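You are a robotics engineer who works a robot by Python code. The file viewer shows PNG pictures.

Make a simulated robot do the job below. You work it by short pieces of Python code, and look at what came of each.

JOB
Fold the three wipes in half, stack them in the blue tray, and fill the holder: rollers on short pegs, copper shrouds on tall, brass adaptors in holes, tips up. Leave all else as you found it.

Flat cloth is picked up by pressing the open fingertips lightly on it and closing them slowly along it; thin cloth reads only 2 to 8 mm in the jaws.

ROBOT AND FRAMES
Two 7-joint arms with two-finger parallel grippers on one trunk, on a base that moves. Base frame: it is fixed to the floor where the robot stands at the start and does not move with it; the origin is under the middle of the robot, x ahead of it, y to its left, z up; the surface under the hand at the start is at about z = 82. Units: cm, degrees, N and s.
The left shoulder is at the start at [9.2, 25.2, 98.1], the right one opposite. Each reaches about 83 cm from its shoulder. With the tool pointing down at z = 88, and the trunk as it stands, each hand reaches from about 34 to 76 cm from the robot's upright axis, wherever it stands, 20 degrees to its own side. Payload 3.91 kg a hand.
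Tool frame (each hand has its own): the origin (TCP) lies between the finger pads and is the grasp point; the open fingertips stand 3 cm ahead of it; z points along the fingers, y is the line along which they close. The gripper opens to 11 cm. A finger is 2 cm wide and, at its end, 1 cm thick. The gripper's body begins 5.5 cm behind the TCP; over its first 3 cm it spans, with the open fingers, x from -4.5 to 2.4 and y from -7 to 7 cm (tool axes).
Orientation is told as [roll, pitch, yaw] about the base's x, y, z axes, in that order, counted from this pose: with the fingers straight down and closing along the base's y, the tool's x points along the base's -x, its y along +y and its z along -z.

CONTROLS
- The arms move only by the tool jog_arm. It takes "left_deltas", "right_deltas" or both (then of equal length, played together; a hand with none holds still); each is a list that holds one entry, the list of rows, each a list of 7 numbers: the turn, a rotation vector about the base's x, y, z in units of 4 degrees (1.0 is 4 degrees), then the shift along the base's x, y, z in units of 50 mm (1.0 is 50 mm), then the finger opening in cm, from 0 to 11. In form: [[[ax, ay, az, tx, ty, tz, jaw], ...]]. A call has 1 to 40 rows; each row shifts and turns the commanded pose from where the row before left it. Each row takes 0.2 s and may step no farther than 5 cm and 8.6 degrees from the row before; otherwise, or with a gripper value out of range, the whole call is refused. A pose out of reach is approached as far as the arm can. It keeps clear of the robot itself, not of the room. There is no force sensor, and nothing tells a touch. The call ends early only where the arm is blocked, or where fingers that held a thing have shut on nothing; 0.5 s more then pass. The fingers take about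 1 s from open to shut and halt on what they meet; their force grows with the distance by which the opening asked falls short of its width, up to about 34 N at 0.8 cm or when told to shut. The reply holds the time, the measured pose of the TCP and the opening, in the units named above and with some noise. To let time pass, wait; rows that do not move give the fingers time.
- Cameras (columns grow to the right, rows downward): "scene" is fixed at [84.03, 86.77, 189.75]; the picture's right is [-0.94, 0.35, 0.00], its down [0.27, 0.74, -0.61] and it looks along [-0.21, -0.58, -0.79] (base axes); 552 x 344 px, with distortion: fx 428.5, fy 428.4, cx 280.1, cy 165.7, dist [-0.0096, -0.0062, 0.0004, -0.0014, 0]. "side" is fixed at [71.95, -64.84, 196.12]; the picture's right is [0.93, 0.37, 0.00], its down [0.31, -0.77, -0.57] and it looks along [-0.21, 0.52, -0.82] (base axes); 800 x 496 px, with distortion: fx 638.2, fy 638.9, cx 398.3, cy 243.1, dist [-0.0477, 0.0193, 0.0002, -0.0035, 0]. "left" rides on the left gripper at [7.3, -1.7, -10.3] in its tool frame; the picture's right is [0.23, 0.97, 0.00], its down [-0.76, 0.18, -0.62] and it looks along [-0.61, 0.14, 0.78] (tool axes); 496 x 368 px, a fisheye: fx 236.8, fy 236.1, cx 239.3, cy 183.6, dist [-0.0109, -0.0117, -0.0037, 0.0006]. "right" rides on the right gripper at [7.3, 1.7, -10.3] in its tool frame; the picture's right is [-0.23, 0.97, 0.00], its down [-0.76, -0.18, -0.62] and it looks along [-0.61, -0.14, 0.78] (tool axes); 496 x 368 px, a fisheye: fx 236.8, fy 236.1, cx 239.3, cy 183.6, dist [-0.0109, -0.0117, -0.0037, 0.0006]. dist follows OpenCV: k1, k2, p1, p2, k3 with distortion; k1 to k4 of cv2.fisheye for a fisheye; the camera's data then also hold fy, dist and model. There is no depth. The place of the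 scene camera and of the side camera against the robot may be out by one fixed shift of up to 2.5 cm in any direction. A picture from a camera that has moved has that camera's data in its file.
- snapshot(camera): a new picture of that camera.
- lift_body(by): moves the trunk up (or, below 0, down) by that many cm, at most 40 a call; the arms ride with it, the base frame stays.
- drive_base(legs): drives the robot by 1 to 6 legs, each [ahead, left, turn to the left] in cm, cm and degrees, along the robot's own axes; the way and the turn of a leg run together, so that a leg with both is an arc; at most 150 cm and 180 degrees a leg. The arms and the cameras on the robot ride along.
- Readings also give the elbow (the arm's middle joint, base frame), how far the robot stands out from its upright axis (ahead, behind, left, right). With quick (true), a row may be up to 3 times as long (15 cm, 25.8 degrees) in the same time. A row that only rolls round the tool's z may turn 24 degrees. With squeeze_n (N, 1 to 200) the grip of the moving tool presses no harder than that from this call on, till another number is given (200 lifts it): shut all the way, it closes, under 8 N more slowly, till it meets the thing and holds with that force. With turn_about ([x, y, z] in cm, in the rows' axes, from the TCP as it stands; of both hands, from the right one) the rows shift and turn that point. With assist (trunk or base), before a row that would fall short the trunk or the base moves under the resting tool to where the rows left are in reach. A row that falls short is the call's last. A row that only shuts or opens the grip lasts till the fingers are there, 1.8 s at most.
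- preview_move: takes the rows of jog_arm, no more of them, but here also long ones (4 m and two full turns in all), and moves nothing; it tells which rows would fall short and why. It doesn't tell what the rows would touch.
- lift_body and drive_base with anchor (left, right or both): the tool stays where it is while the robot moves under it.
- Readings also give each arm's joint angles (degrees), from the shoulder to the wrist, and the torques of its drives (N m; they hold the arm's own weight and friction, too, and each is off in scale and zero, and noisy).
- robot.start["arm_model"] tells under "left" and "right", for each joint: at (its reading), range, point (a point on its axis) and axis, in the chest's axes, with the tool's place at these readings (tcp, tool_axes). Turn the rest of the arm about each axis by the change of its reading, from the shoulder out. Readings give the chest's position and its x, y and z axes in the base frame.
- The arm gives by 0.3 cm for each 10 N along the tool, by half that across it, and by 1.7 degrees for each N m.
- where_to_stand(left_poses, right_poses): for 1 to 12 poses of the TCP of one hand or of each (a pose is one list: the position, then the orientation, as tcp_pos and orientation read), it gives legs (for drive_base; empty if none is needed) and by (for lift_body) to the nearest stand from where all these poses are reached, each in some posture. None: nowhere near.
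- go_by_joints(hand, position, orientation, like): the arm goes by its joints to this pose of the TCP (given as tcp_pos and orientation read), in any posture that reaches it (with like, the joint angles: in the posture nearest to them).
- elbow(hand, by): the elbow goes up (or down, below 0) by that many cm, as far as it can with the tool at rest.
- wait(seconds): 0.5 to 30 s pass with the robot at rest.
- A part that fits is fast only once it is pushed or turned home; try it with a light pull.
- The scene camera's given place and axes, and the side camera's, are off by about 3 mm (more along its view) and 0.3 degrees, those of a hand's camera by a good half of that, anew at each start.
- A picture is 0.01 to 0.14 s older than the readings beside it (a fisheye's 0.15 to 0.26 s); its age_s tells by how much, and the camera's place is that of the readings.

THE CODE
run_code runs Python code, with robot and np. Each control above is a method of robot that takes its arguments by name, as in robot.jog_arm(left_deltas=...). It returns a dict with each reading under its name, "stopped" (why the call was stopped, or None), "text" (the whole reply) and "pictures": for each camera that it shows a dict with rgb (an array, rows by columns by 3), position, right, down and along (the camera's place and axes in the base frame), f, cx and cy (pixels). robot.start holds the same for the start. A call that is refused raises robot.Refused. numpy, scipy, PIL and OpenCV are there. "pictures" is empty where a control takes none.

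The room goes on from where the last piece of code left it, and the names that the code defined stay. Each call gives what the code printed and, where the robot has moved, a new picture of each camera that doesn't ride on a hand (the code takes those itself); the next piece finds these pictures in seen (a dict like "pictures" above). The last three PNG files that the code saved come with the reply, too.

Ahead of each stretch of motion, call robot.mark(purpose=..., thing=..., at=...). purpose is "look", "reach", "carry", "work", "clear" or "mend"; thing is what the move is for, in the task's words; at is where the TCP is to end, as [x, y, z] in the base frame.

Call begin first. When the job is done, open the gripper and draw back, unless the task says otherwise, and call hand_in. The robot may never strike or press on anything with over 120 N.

Request:
begin()

```text
The code runs in /workdir/runs/start0.
time: 0.0
left_tcp_pos: [42.0, 32.18, 103.72]
left_orientation: [0.1, -0.5, 0.2]
left_gripper_width: 11.0
left_joint angles: [20.0, 126.9, 42.6, 110.4, 130.0, -94.6, 41.6]
left_joint torques: [9.63, 8.73, 6.16, -4.67, -0.03, 0.02, -0.07]
left_elbow: [17.51, 50.59, 118.12]
right_tcp_pos: [42.54, -8.26, 105.81]
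right_orientation: [-0.4, 0.2, -0.3]
right_gripper_width: 11.0
right_joint angles: [158.1, 24.9, -80.8, 99.3, -57.0, 106.2, -98.2]
right_joint torques: [9.77, 3.58, 8.66, -2.97, 0.22, 0.13, -0.29]
right_elbow: [35.8, -36.49, 114.89]
trunk travel left (down, up): [-24.0, 27.5]
robot x, y, heading: [0.35, 0.05, -0.1]
stands out: [47.0, 32.0, 59.0, 43.0]
chest position: [7.57, -0.0, 99.3]
chest axes: [[0.8011, 0.0, -0.5985], [0.0, 1.0, 0.0], [0.5985, 0.0, 0.8011]]
at 0 s; pictures: scene, side
```

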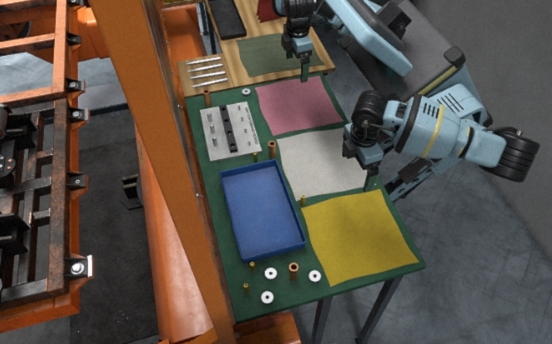

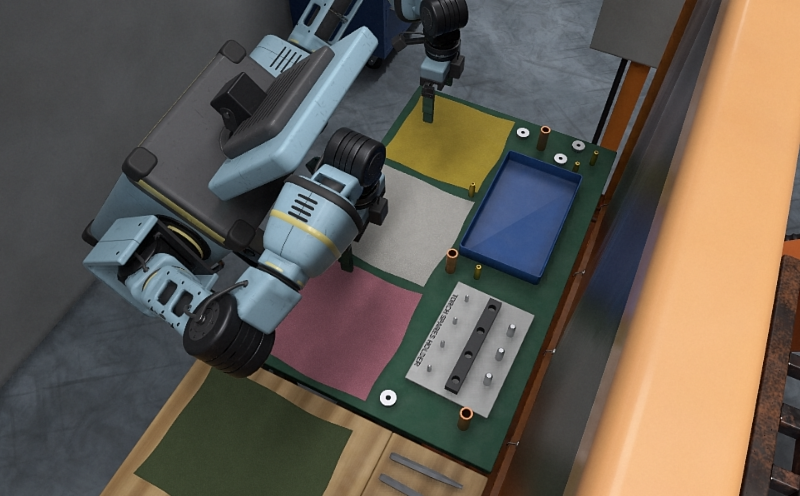

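```python
import cv2, numpy as np, json
from PIL import Image
print(robot.start.keys())
for k,v in robot.start.items():
    if k not in ('pictures','text'): print(k, v)
P=robot.start['pictures']
for c in P:
    print(c,{k:v for k,v in P[c].items() if k!='rgb'})
def save(name,img,s=1,box=None):
    if box: img=img[box[1]:box[3],box[0]:box[2]]
    Image.fromarray(cv2.resize(np.ascontiguousarray(img),None,fx=s,fy=s,interpolation=cv2.INTER_CUBIC)).save(name)
save('a.png',P['scene']['rgb'],4,(160,0,460,344))
save('b.png',P['side']['rgb'],3,(250,70,650,496))
```

```text
dict_keys(['stopped', 'text', 'time', 'left_tcp_pos', 'left_orientation', 'left_gripper_width', 'left_joint angles', 'left_joint torques', 'left_elbow', 'right_tcp_pos', 'right_orientation', 'right_gripper_width', 'right_joint angles', 'right_joint torques', 'right_elbow', 'trunk travel left (down, up)', 'robot x, y, heading', 'stands out', 'chest position', 'chest axes', 'pictures', 'arm_model'])
stopped None
time 0.0
left_tcp_pos [42.0, 32.18, 103.72]
left_orientation [0.1, -0.5, 0.2]
left_gripper_width 11.0
left_joint angles [20.0, 126.9, 42.6, 110.4, 130.0, -94.6, 41.6]
left_joint torques [9.63, 8.73, 6.16, -4.67, -0.03, 0.02, -0.07]
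left_elbow [17.51, 50.59, 118.12]
right_tcp_pos [42.54, -8.26, 105.81]
right_orientation [-0.4, 0.2, -0.3]
right_gripper_width 11.0
right_joint angles [158.1, 24.9, -80.8, 99.3, -57.0, 106.2, -98.2]
right_joint torques [9.77, 3.58, 8.66, -2.97, 0.22, 0.13, -0.29]
right_elbow [35.8, -36.49, 114.89]
trunk travel left (down, up) [-24.0, 27.5]
robot x, y, heading [0.35, 0.05, -0.1]
stands out [47.0, 32.0, 59.0, 43.0]
chest position [7.57, -0.0, 99.3]
chest axes [[0.8011, 0.0, -0.5985], [0.0, 1.0, 0.0], [0.5985, 0.0, 0.8011]]
arm_model {'left': {'at': [19.98, 126.89, 42.59, 110.42, 129.96, -94.62, 41.6], 'range': [[-66.0, 170.0], [-23.0, 147.0], [-147.0, 147.0], [2.0, 144.0], [-164.0, 164.0], [-115.0, 115.0], [-172.0, 172.0]], 'point': [[2.0, 18.2, 0.0], [2.0, 25.2, 0.0], [-0.05, 33.19, 5.63], [-3.3, 50.6, 21.05], [2.02, 45.94, 28.51], [13.44, 32.15, 39.28], [16.77, 32.16, 34.9]], 'axis': [[0.0, -1.0, 0.0], [0.9398, 0.0, 0.3417], [0.2051, -0.7998, -0.5641], [0.8372, 0.4419, -0.3221], [-0.5466, 0.6598, -0.5157], [-0.5259, -0.7497, -0.4017], [-0.6055, -0.0017, 0.7959]], 'slides': [False, False, False, False, False, False, False], 'tcp': [24.95, 32.19, 24.16], 'tool_axes': [[-0.7958, -0.0028, -0.6055], [-0.0033, 1.0, -0.0004], [0.6055, 0.0017, -0.7959]]}, 'right': {'at': [158.12, 24.92, -80.78, 99.27, -56.97, 106.24, -98.22], 'range': [[-66.0, 170.0], [-23.0, 147.0], [-147.0, 147.0], [2.0, 144.0], [-164.0, 164.0], [-115.0, 115.0], [-172.0, 172.0]], 'point': [[2.0, -18.2, 0.0], [2.0, -25.2, 0.0], [5.37, -29.41, 8.4], [13.26, -36.54, 29.34], [13.79, -28.0, 35.04], [12.79, -8.13, 41.4], [16.07, -8.17, 36.98]], 'axis': [[0.0, -1.0, 0.0], [0.928, 0.0, -0.3726], [0.3379, -0.4214, 0.8416], [-0.9412, -0.1453, 0.3051], [-0.0482, 0.9514, 0.3043], [-0.7934, 0.1486, -0.5902], [0.596, -0.007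, -0.8029]], 'slides': [False, False, False, False, False, False, False], 'tcp': [24.11, -8.26, 26.14], 'tool_axes': [[-0.8029, 0.0057, -0.596], [0.0087, 1.0, -0.0023], [0.596, -0.007, -0.8029]]}}
scene {'position': array([ 84.03,  86.77, 189.75]), 'right': array([-0.9383,  0.3459,  0.    ]), 'down': array([ 0.273 ,  0.7405, -0.6141]), 'along': array([-0.2124, -0.5762, -0.7892]), 'f': 428.5, 'cx': 280.1, 'cy': 165.7, 'fy': 428.4, 'dist': array([-0.0096, -0.0062,  0.0004, -0.0014,  0.    ]), 'model': 'radial', 'age_s': 0.053}
right {'position': array([ 35.41,  -6.5 , 116.19]), 'right': array([ 0.2324,  0.9726, -0.0067]), 'down': array([ 0.7627, -0.178 ,  0.6217]), 'along': array([ 0.6034, -0.1496, -0.7832]), 'f': 236.8, 'cx': 239.3, 'cy': 183.6, 'fy': 236.1, 'dist': array([-0.0109, -0.0117, -0.0037,  0.0006]), 'model': 'fisheye', 'age_s': 0.155}
left {'position': array([ 34.67,  30.39, 113.96]), 'right': array([-2.302e-01,  9.732e-01,  6.000e-04]), 'down': array([0.7557, 0.1784, 0.6301]), 'along': array([ 0.6131,  0.1454, -0.7765]), 'f': 236.8, 'cx': 239.3, 'cy': 183.6, 'fy': 236.1, 'dist': array([-0.0109, -0.0117, -0.0037,  0.0006]), 'model': 'fisheye', 'age_s': 0.242}
side {'position': array([ 71.95, -64.84, 196.12]), 'right': array([0.9278, 0.3731, 0.    ]), 'down': array([ 0.3078, -0.7655, -0.5651]), 'along': array([-0.2108,  0.5243, -0.825 ]), 'f': 638.2, 'cx': 398.3, 'cy': 243.1, 'fy': 638.9, 'dist': array([-0.0477,  0.0193,  0.0002, -0.0035,  0.    ]), 'model': 'radial', 'age_s': 0.024}
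at 0 s; pictures: a.png, b.png
```

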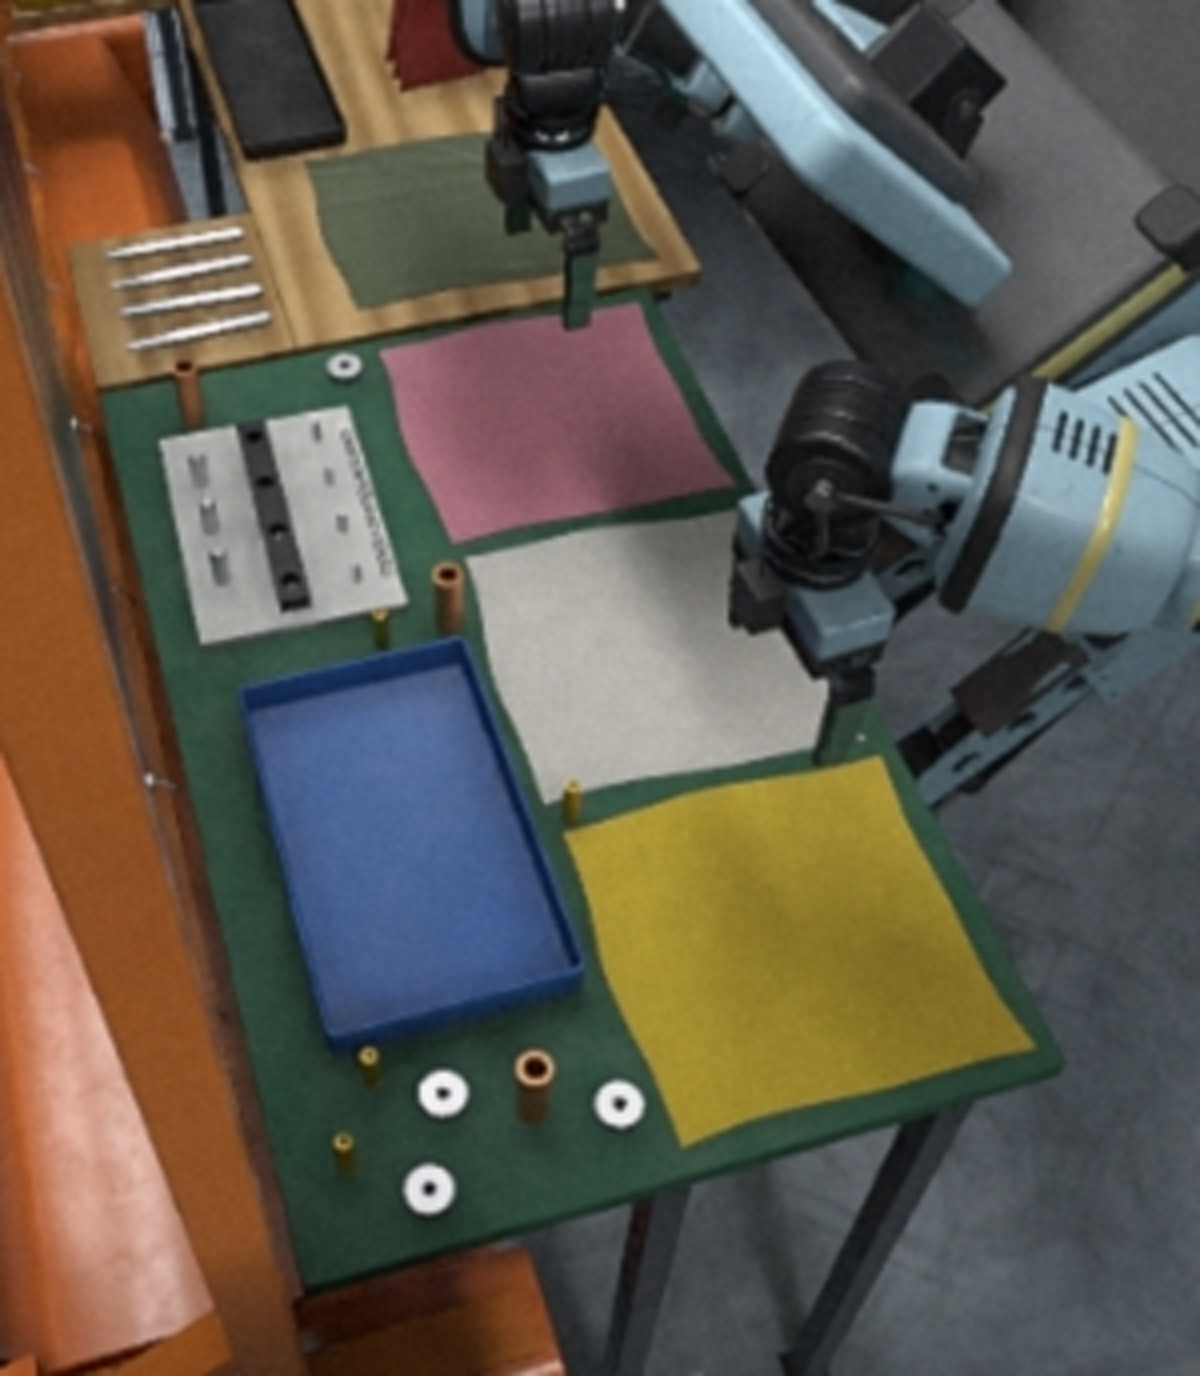

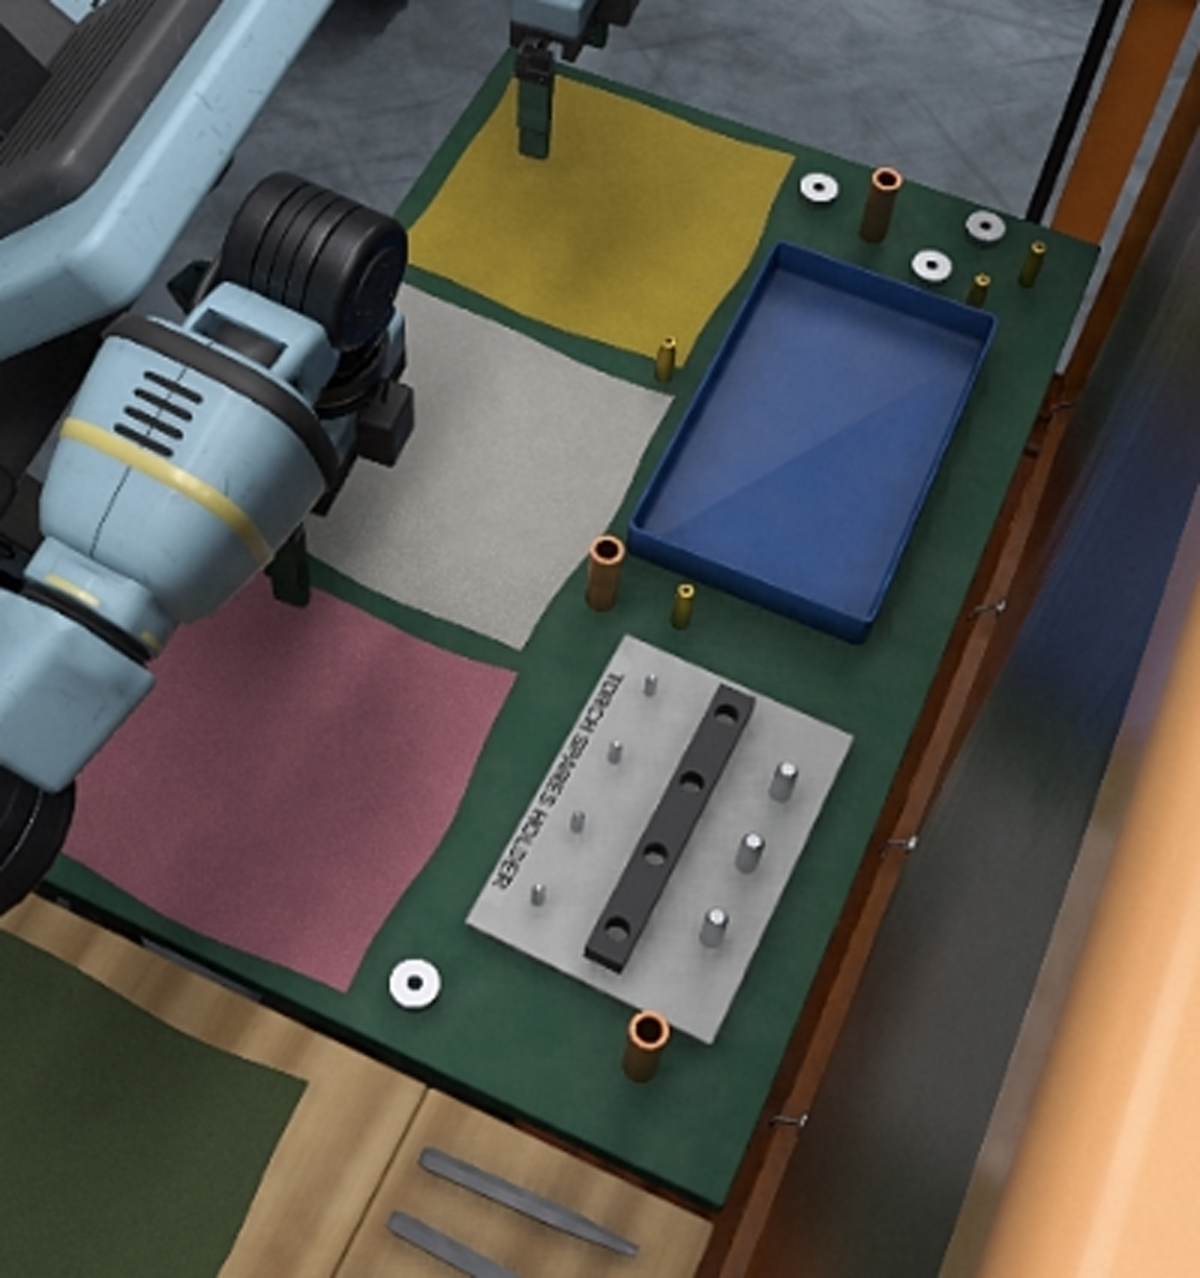

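```python
save('a.png',P['left']['rgb'],3)
save('b.png',P['right']['rgb'],3)
```

```text
at 0 s; pictures: a.png, b.png
```

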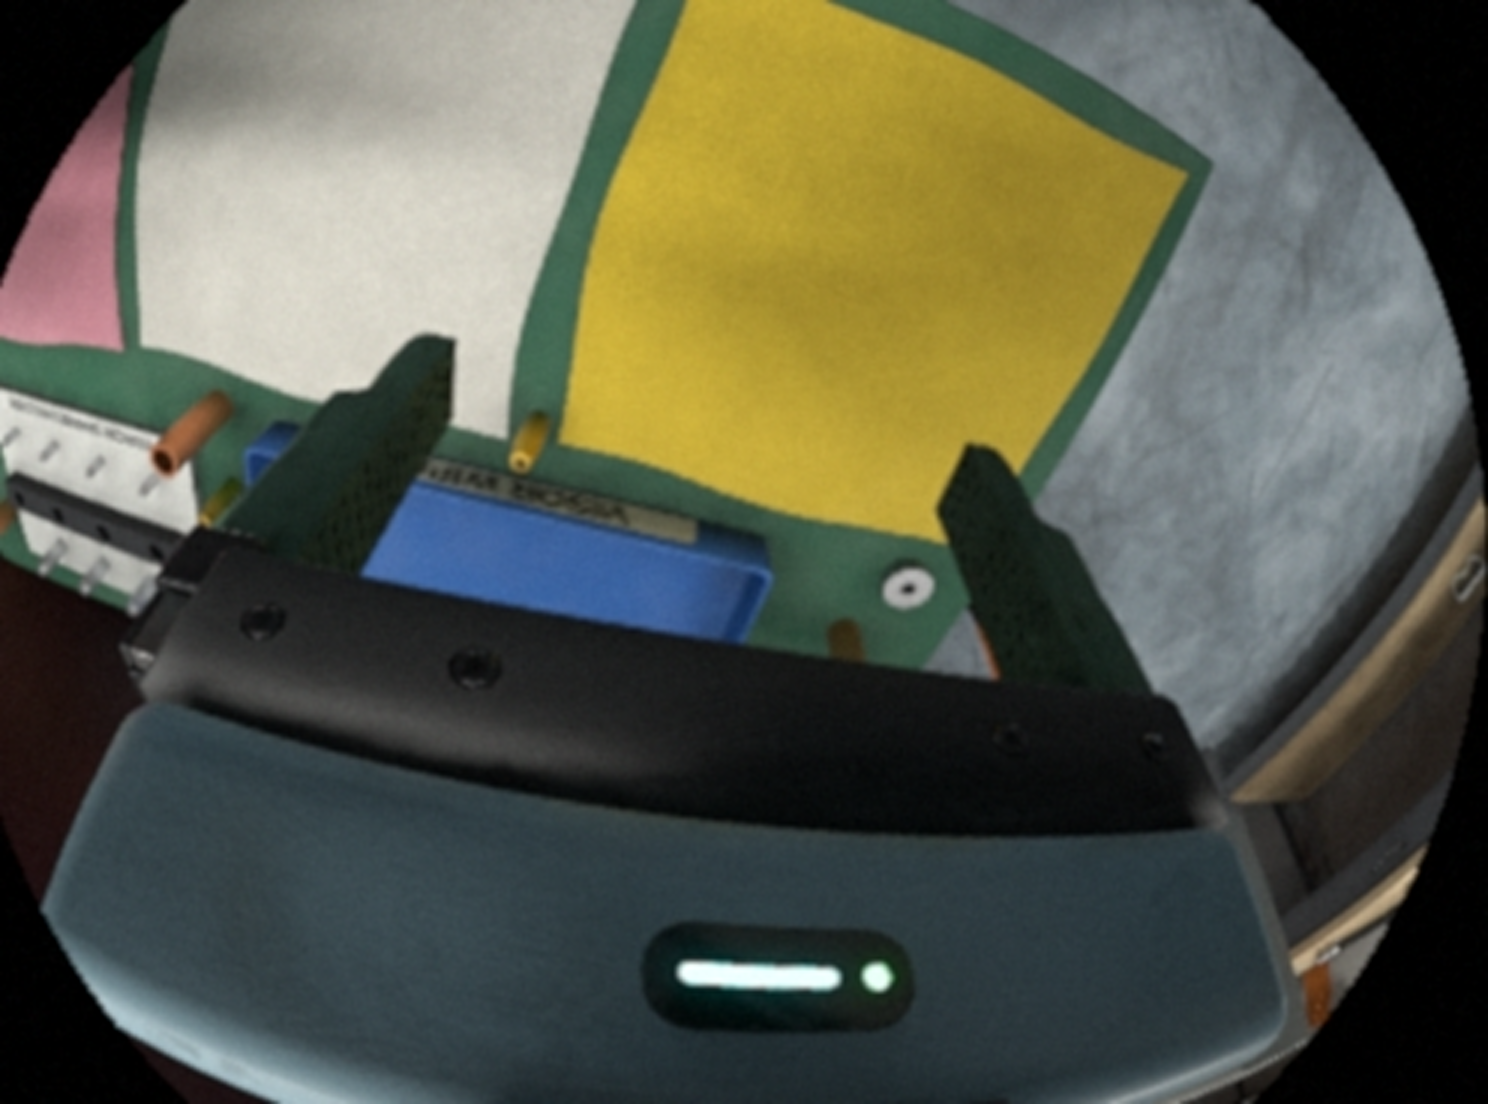

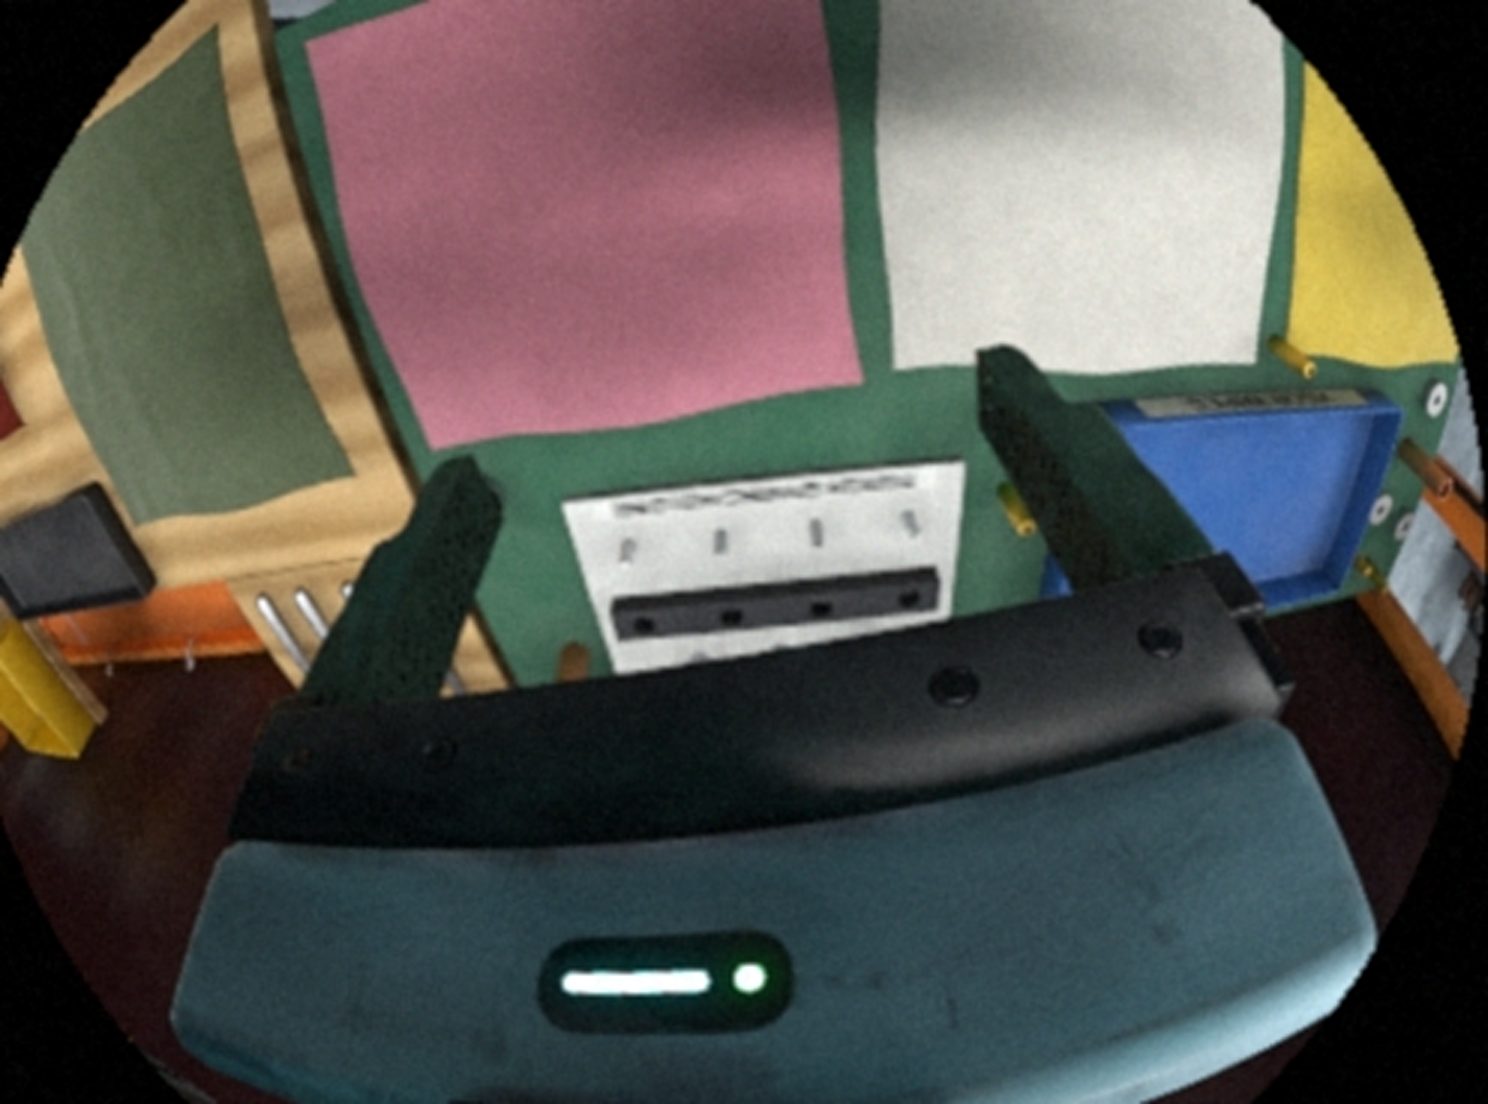

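```python
from scipy.spatial.transform import Rotation as Rot
from scipy.optimize import least_squares
def camR(c):
    R=np.array([c['right'],c['down'],c['along']],float)
    u,s,vt=np.linalg.svd(R); return u@vt
def proj(c,X):
    X=np.atleast_2d(np.array(X,float)); q=(X-c['position'])@camR(c).T
    d=np.array(c['dist'],float)
    if c['model']=='fisheye':
        r=np.hypot(q[:,0],q[:,1]); th=np.arctan2(r,q[:,2])
        td=th*(1+d[0]*th**2+d[1]*th**4+d[2]*th**6+d[3]*th**8)
        x=q[:,0]/np.maximum(r,1e-9)*td; y=q[:,1]/np.maximum(r,1e-9)*td
    else:
        a=q[:,0]/q[:,2]; b=q[:,1]/q[:,2]; r2=a*a+b*b
        k=1+d[0]*r2+d[1]*r2**2+d[4]*r2**3
        x=a*k+2*d[2]*a*b+d[3]*(r2+2*a*a); y=b*k+d[2]*(r2+2*b*b)+2*d[3]*a*b
    return np.stack([c['f']*x+c['cx'],c['fy']*y+c['cy']],1)
def ray(c,uv):
    uv=np.atleast_2d(np.array(uv,float)); d=np.array(c['dist'],float)
    x=(uv[:,0]-c['cx'])/c['f']; y=(uv[:,1]-c['cy'])/c['fy']
    if c['model']=='fisheye':
        td=np.hypot(x,y); th=td.copy()
        for i in range(20): th=td/(1+d[0]*th**2+d[1]*th**4+d[2]*th**6+d[3]*th**8)
        q=np.stack([x/np.maximum(td,1e-9)*np.sin(th),y/np.maximum(td,1e-9)*np.sin(th),np.cos(th)],1)
    else:
        a=x.copy();b=y.copy()
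        for i in range(20):
            r2=a*a+b*b;k=1+d[0]*r2+d[1]*r2**2+d[4]*r2**3
            a,b=(x-2*d[2]*a*b-d[3]*(r2+2*a*a))/k,(y-d[2]*(r2+2*b*b)-2*d[3]*a*b)/k
        q=np.stack([a,b,np.ones_like(a)],1); q/=np.linalg.norm(q,axis=1)[:,None]
    return q@camR(c)
def onz(c,uv,z):
    r=ray(c,uv); t=(z-c['position'][2])/r[:,2]
    return c['position']+r*t[:,None]
def tri(obs):
    A=np.zeros((3,3));b=np.zeros(3)
    for c,uv in obs:
        r=ray(c,uv)[0];M=np.eye(3)-np.outer(r,r);A+=M;b+=M@c['position']
    X=np.linalg.solve(A,b)
    return X,[np.round(proj(c,X)[0]-uv,1) for c,uv in obs]
def snap(cam,n=1):
    cs=[robot.snapshot(camera=cam)['pictures'][cam] for i in range(n)]
    c=dict(cs[-1]); c['rgb']=np.mean([k['rgb'].astype(float) for k in cs],0).round().astype(np.uint8)
    for k in('position','right','down','along'): c[k]=np.mean([q[k] for q in cs],0)
    return c
def crop(c,box,s,grid=10,gam=1.0):
    img=c['rgb'] if isinstance(c,dict) else c
    x0,y0,x1,y1=[int(v) for v in box]
    M=np.array([[s,0,-x0*s+ (s-1)/2],[0,s,-y0*s+(s-1)/2]],float)
    im=cv2.warpAffine(np.ascontiguousarray(img),M,(int((x1-x0)*s),int((y1-y0)*s)),flags=cv2.INTER_CUBIC)
    if gam!=1: im=(255*(im/255.)**gam).astype(np.uint8)
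    if grid:
        for x in range(-(-x0//grid)*grid,x1,grid):
            X=int((x-x0)*s+(s-1)/2); cv2.line(im,(X,0),(X,8),(255,255,0),1); cv2.putText(im,str(x),(X-10,20),0,0.35,(255,255,0),1)
        for y in range(-(-y0//grid)*grid,y1,grid):
            Y=int((y-y0)*s+(s-1)/2); cv2.line(im,(0,Y),(8,Y),(255,255,0),1); cv2.putText(im,str(y),(10,Y+4),0,0.35,(255,255,0),1)
    return im
def sv(n,im): Image.fromarray(im).save(n)
def ortho(c,z,xr=(20,90),yr=(-40,60),s=12,grid=5):
    # picture: up = +x, left = +y
    xs=xr[1]-np.arange(int((xr[1]-xr[0])*s))/s; ys=yr[1]-np.arange(int((yr[1]-yr[0])*s))/s
    Y,X=np.meshgrid(ys,xs); pts=np.stack([X.ravel(),Y.ravel(),np.full(X.size,z)],1)
    uv=proj(c,pts).astype(np.float32).reshape(X.shape+(2,))
    im=cv2.remap(np.ascontiguousarray(c['rgb']),uv[...,0],uv[...,1],cv2.INTER_CUBIC)
    if grid:
        for x in np.arange(np.ceil(xr[0]/grid)*grid,xr[1],grid):
            r=int((xr[1]-x)*s); cv2.putText(im,'%g'%x,(2,r+4),0,0.4,(255,255,0),1)
            for y in np.arange(np.ceil(yr[0]/grid)*grid,yr[1],grid):
                cv2.drawMarker(im,(int((yr[1]-y)*s),r),(255,0,0),cv2.MARKER_CROSS,5,1)
        for y in np.arange(np.ceil(yr[0]/grid)*grid,yr[1],grid):
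            cv2.putText(im,'%g'%y,(int((yr[1]-y)*s)-8,12),0,0.4,(255,255,0),1)
    return im
C0={k:snap(k,8) for k in ('scene','side','left','right')}
print(robot.snapshot(camera='left')['text'])
for k in C0: print(k,C0[k]['position'],C0[k]['along'])
sv('a.png',ortho(C0['scene'],82)); sv('b.png',ortho(C0['side'],82)); sv('c.png',ortho(C0['right'],82))
```

```text
taken
scene [ 84.03  86.77 189.75] [-0.2124 -0.5762 -0.7892]
side [ 71.95 -64.84 196.12] [-0.2108  0.5243 -0.825 ]
left [ 34.67  30.39 113.96] [ 0.6131  0.1454 -0.7765]
right [ 35.41  -6.5  116.19] [ 0.6034 -0.1496 -0.7832]
at 0 s; pictures: a.png, b.png, c.png
```

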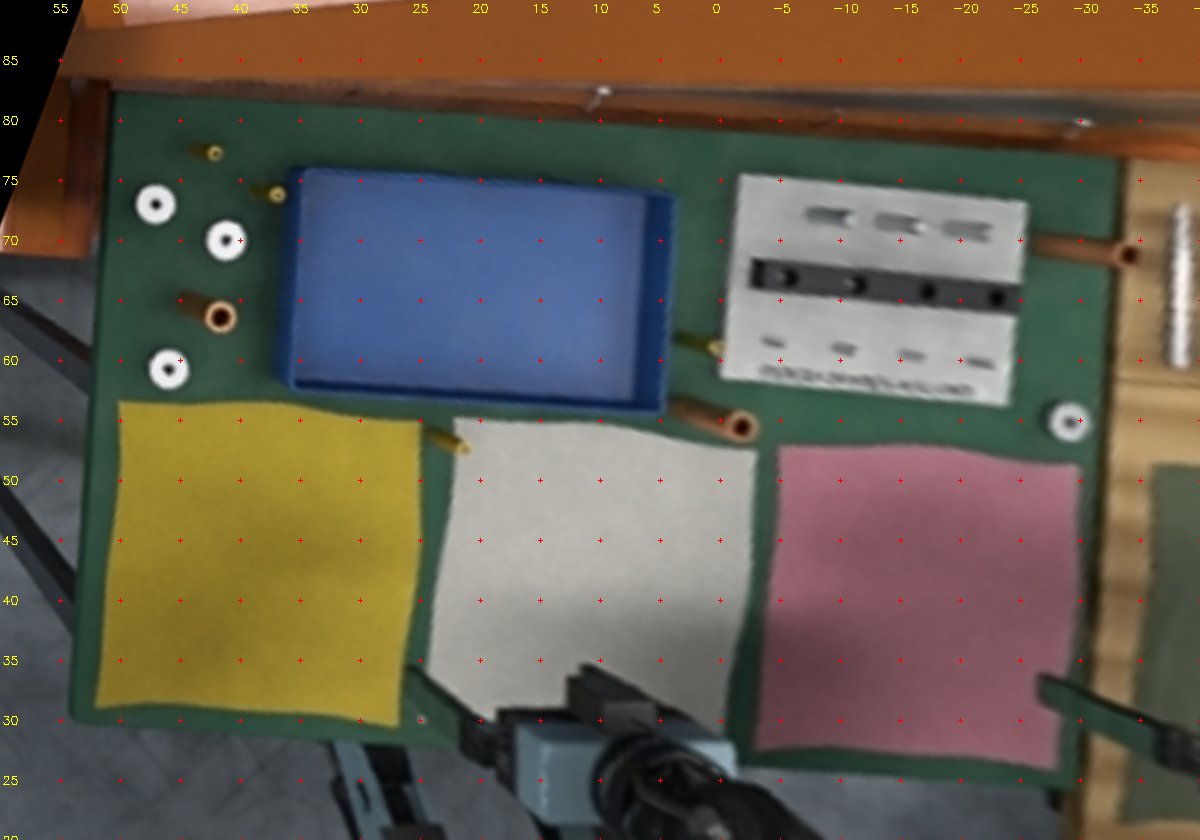

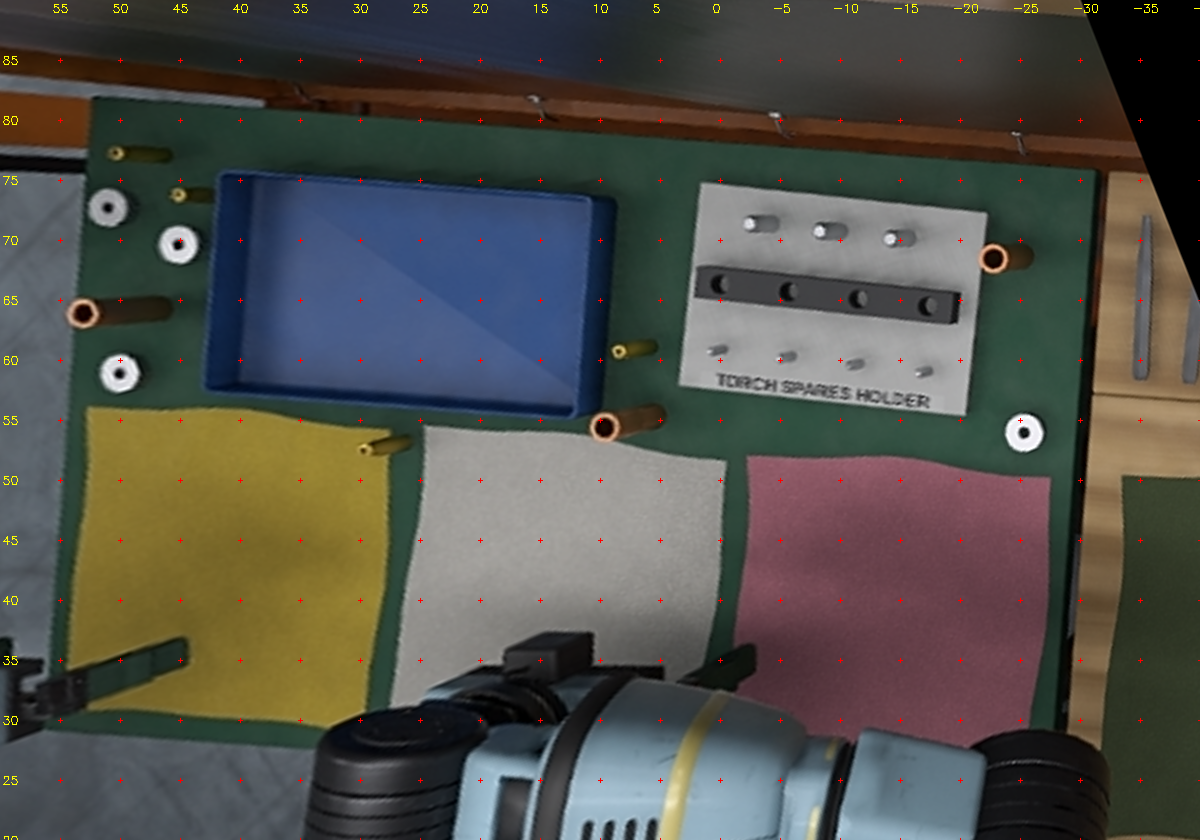

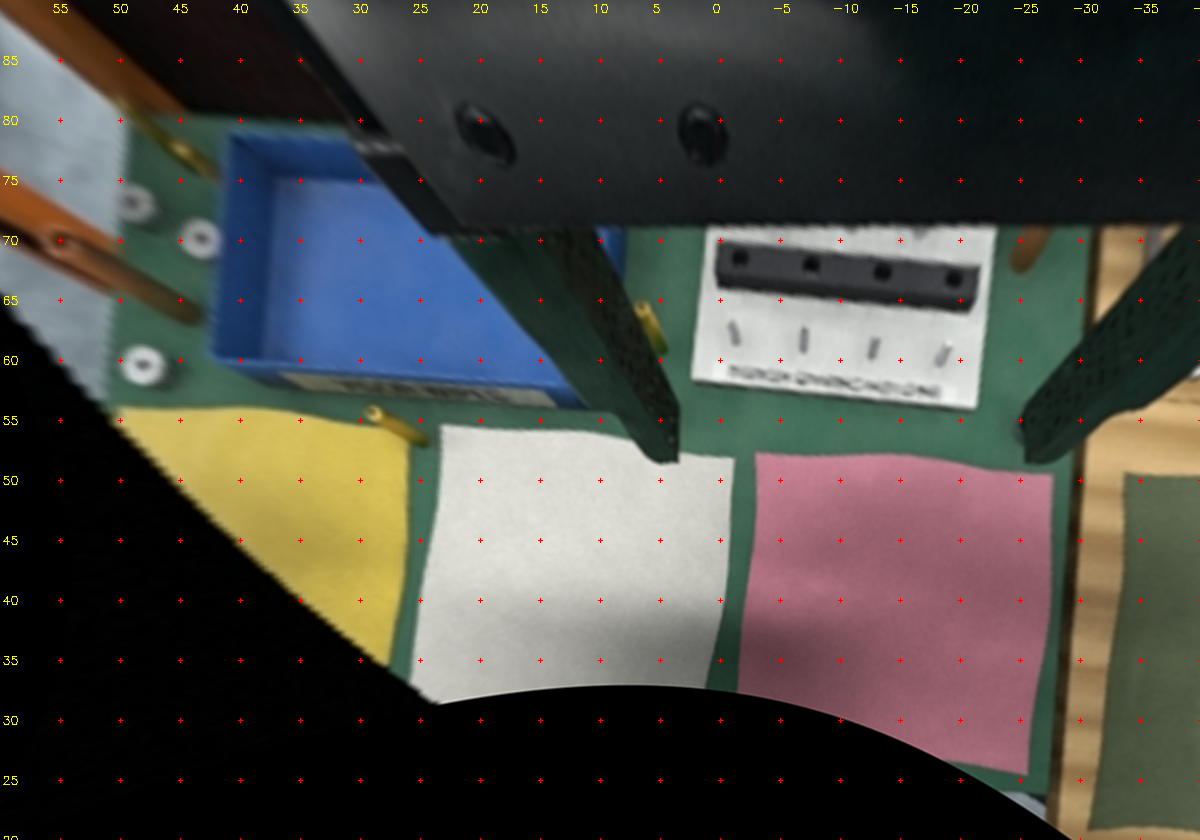

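```python
sv('a.png',crop(C0['side'],(360,230,560,440),7)); sv('b.png',crop(C0['side'],(440,100,630,240),7)); sv('c.png',crop(C0['scene'],(180,70,310,210),10))
```

```text
at 0 s; pictures: a.png, b.png, c.png
```

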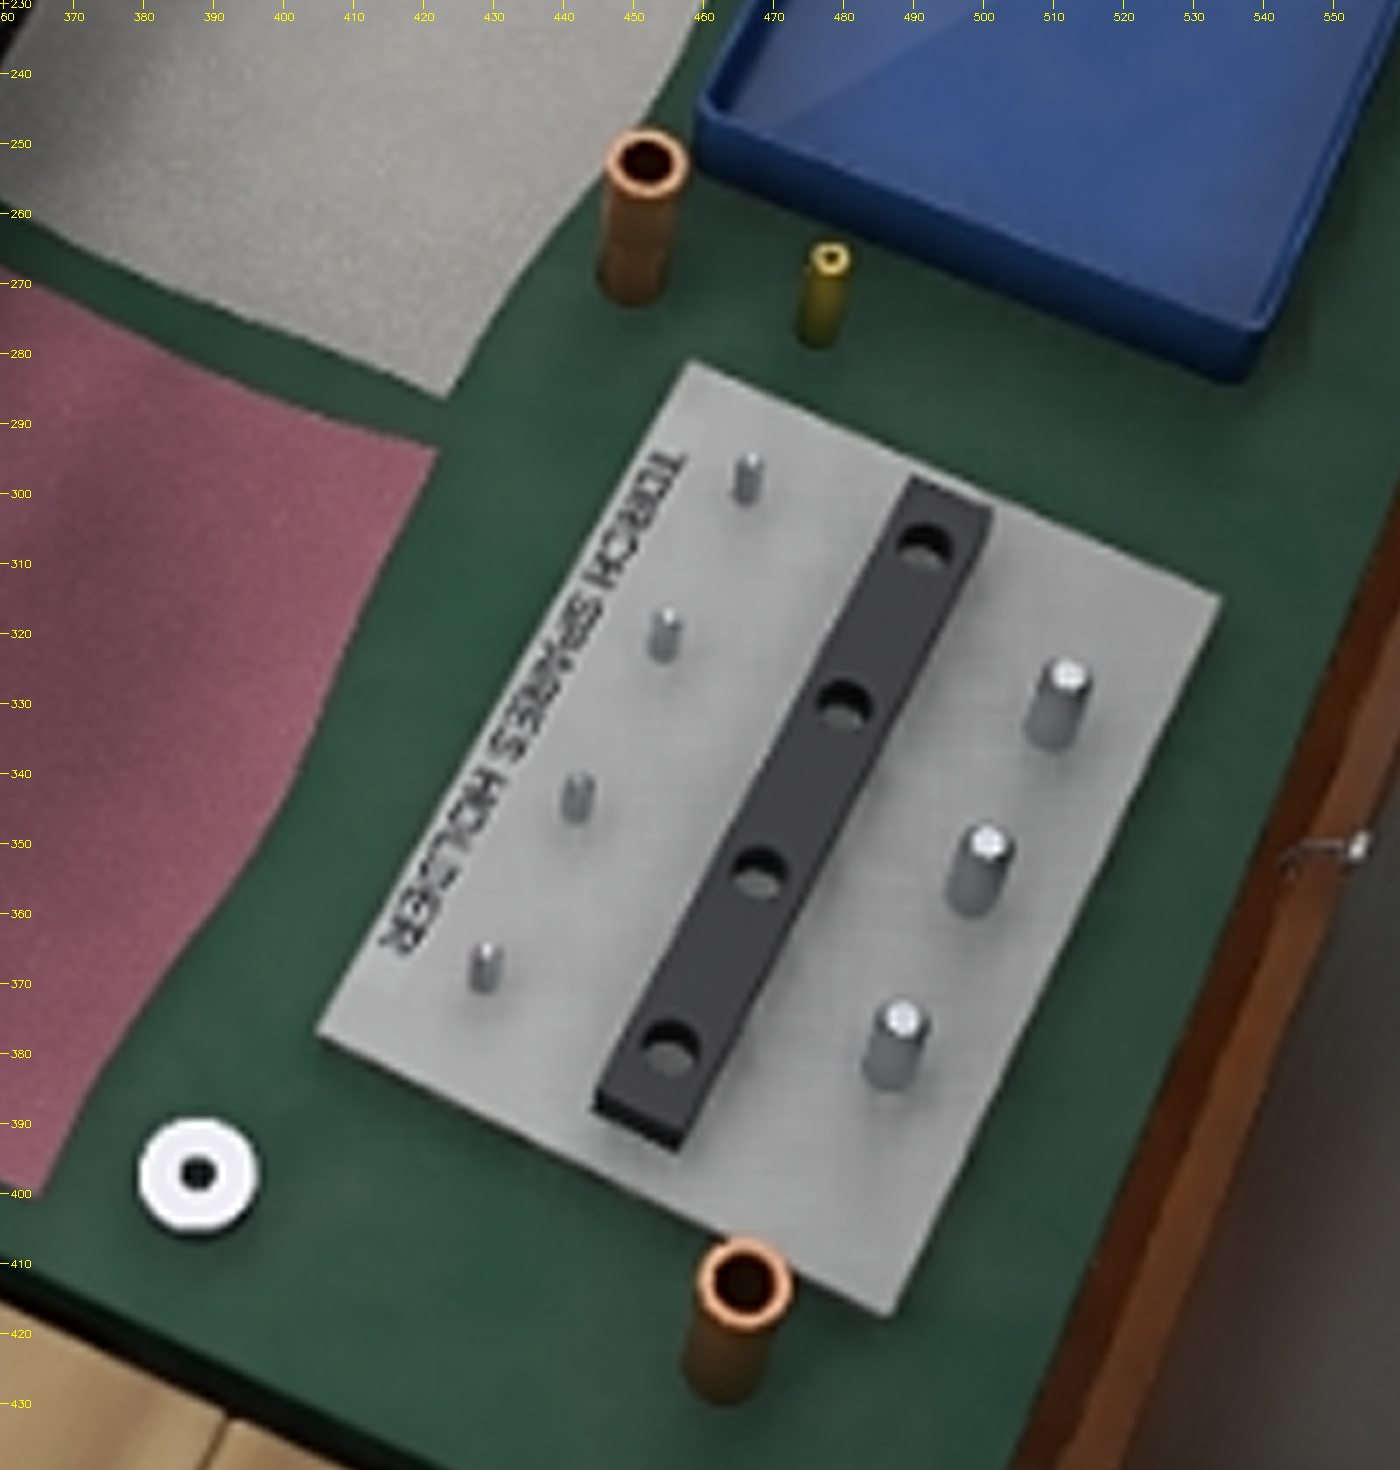

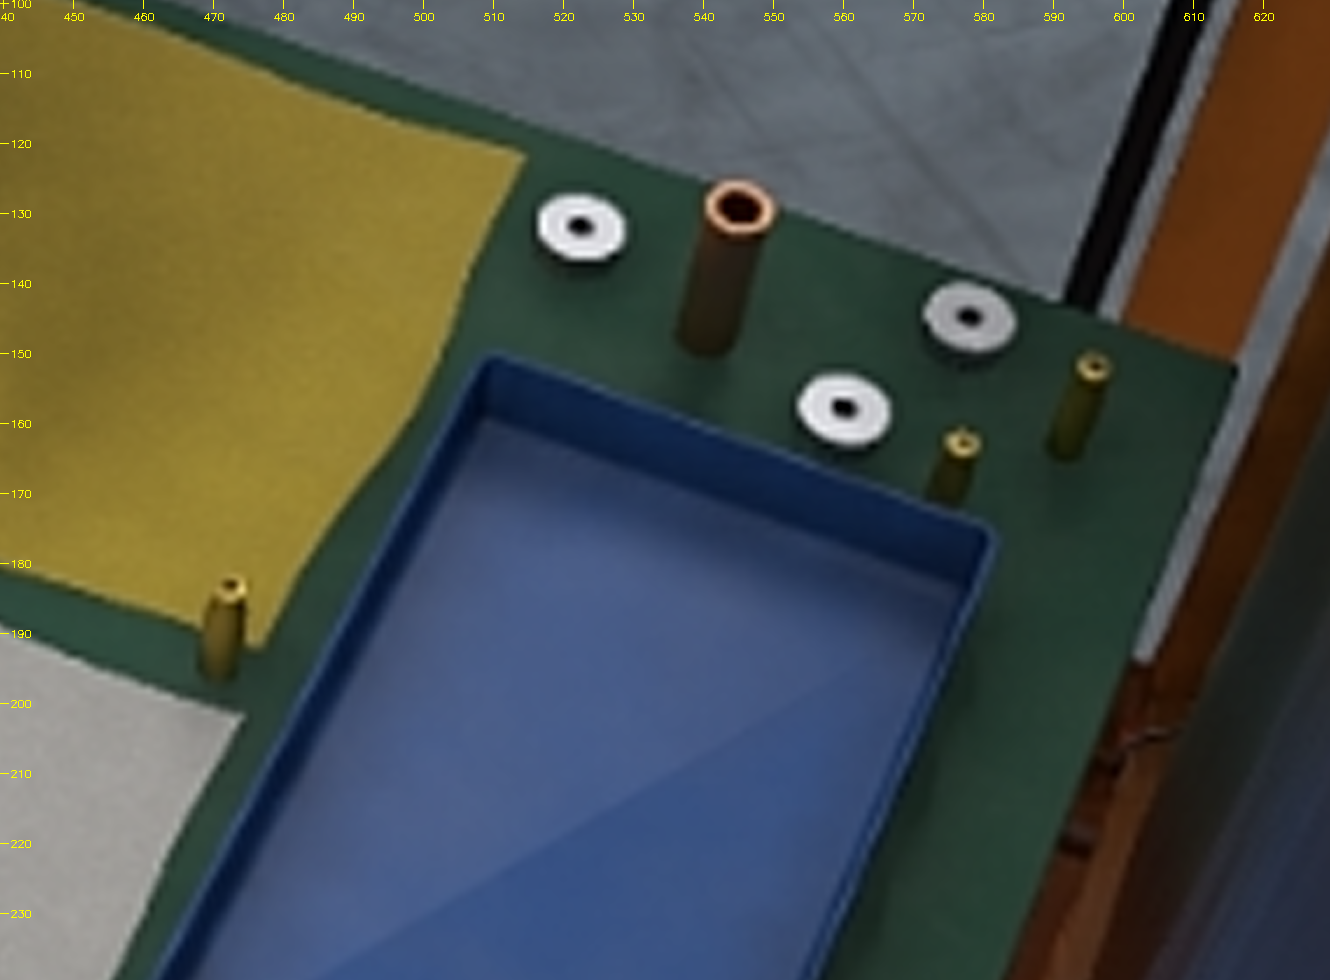

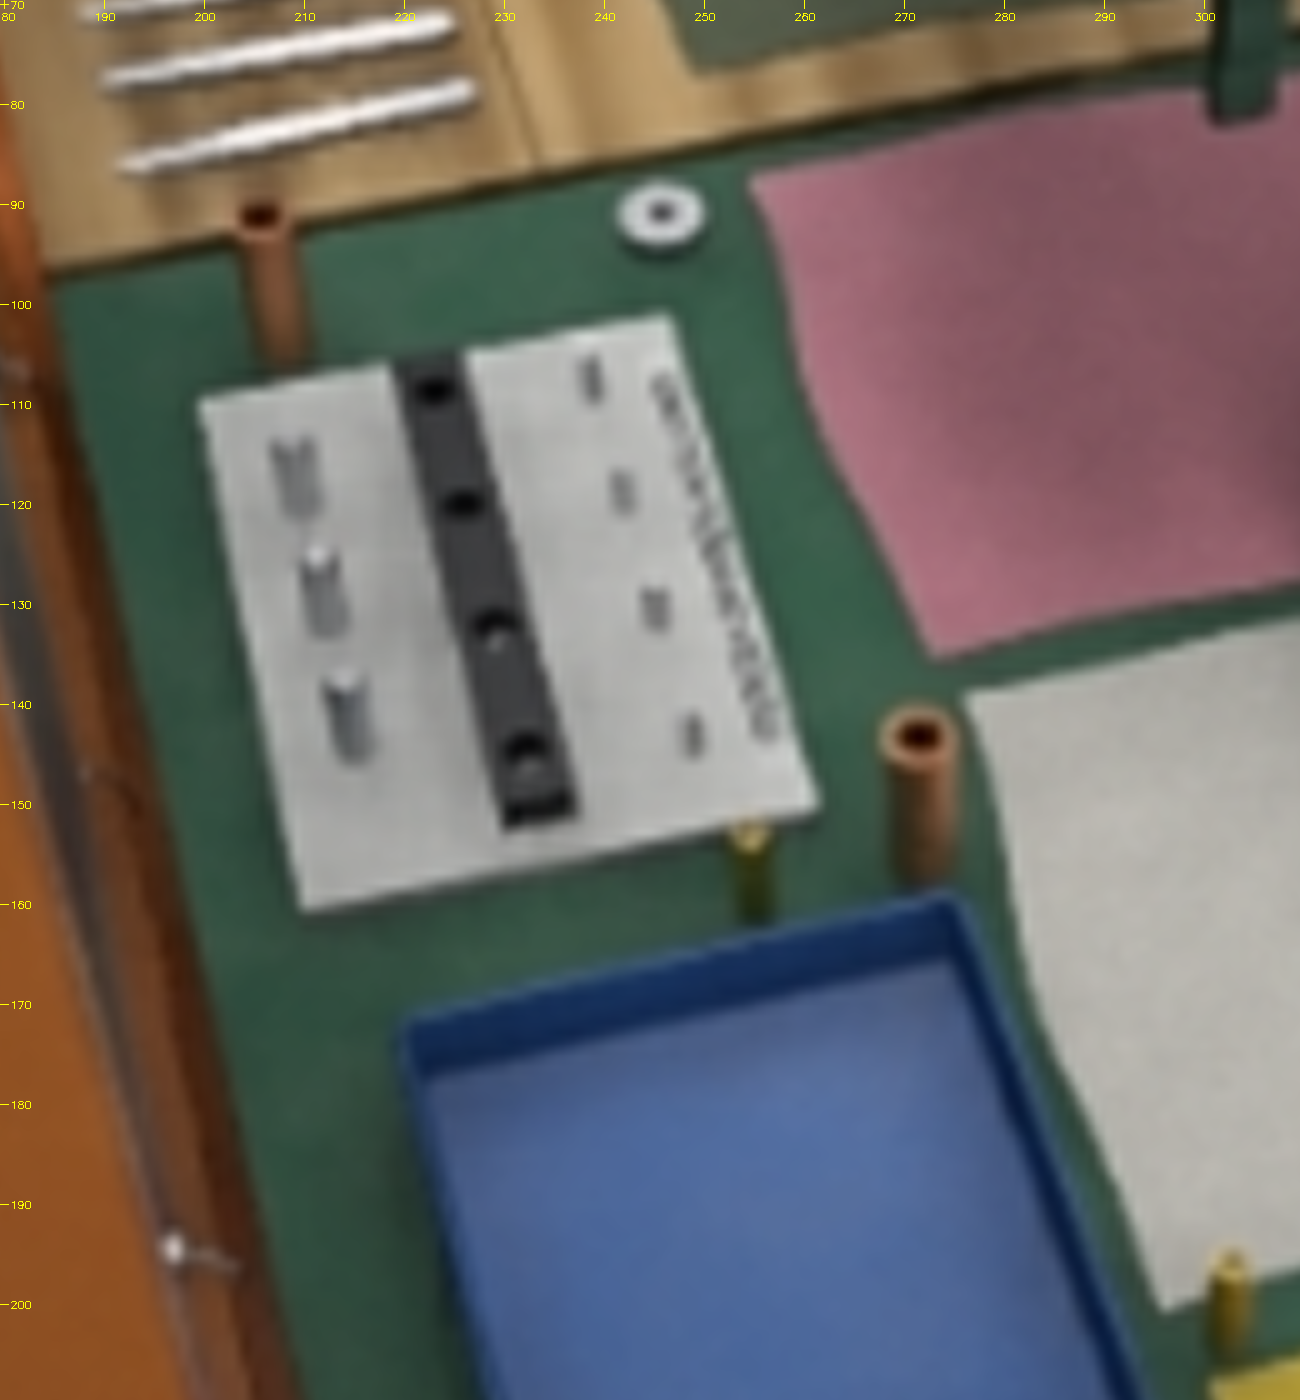

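```python
sv('a.png',crop(C0['scene'],(220,180,430,325),7)); sv('b.png',crop(C0['right'],(130,100,370,240),6)); sv('c.png',crop(C0['left'],(0,100,220,220),7))
```

```text
at 0 s; pictures: a.png, b.png, c.png
```

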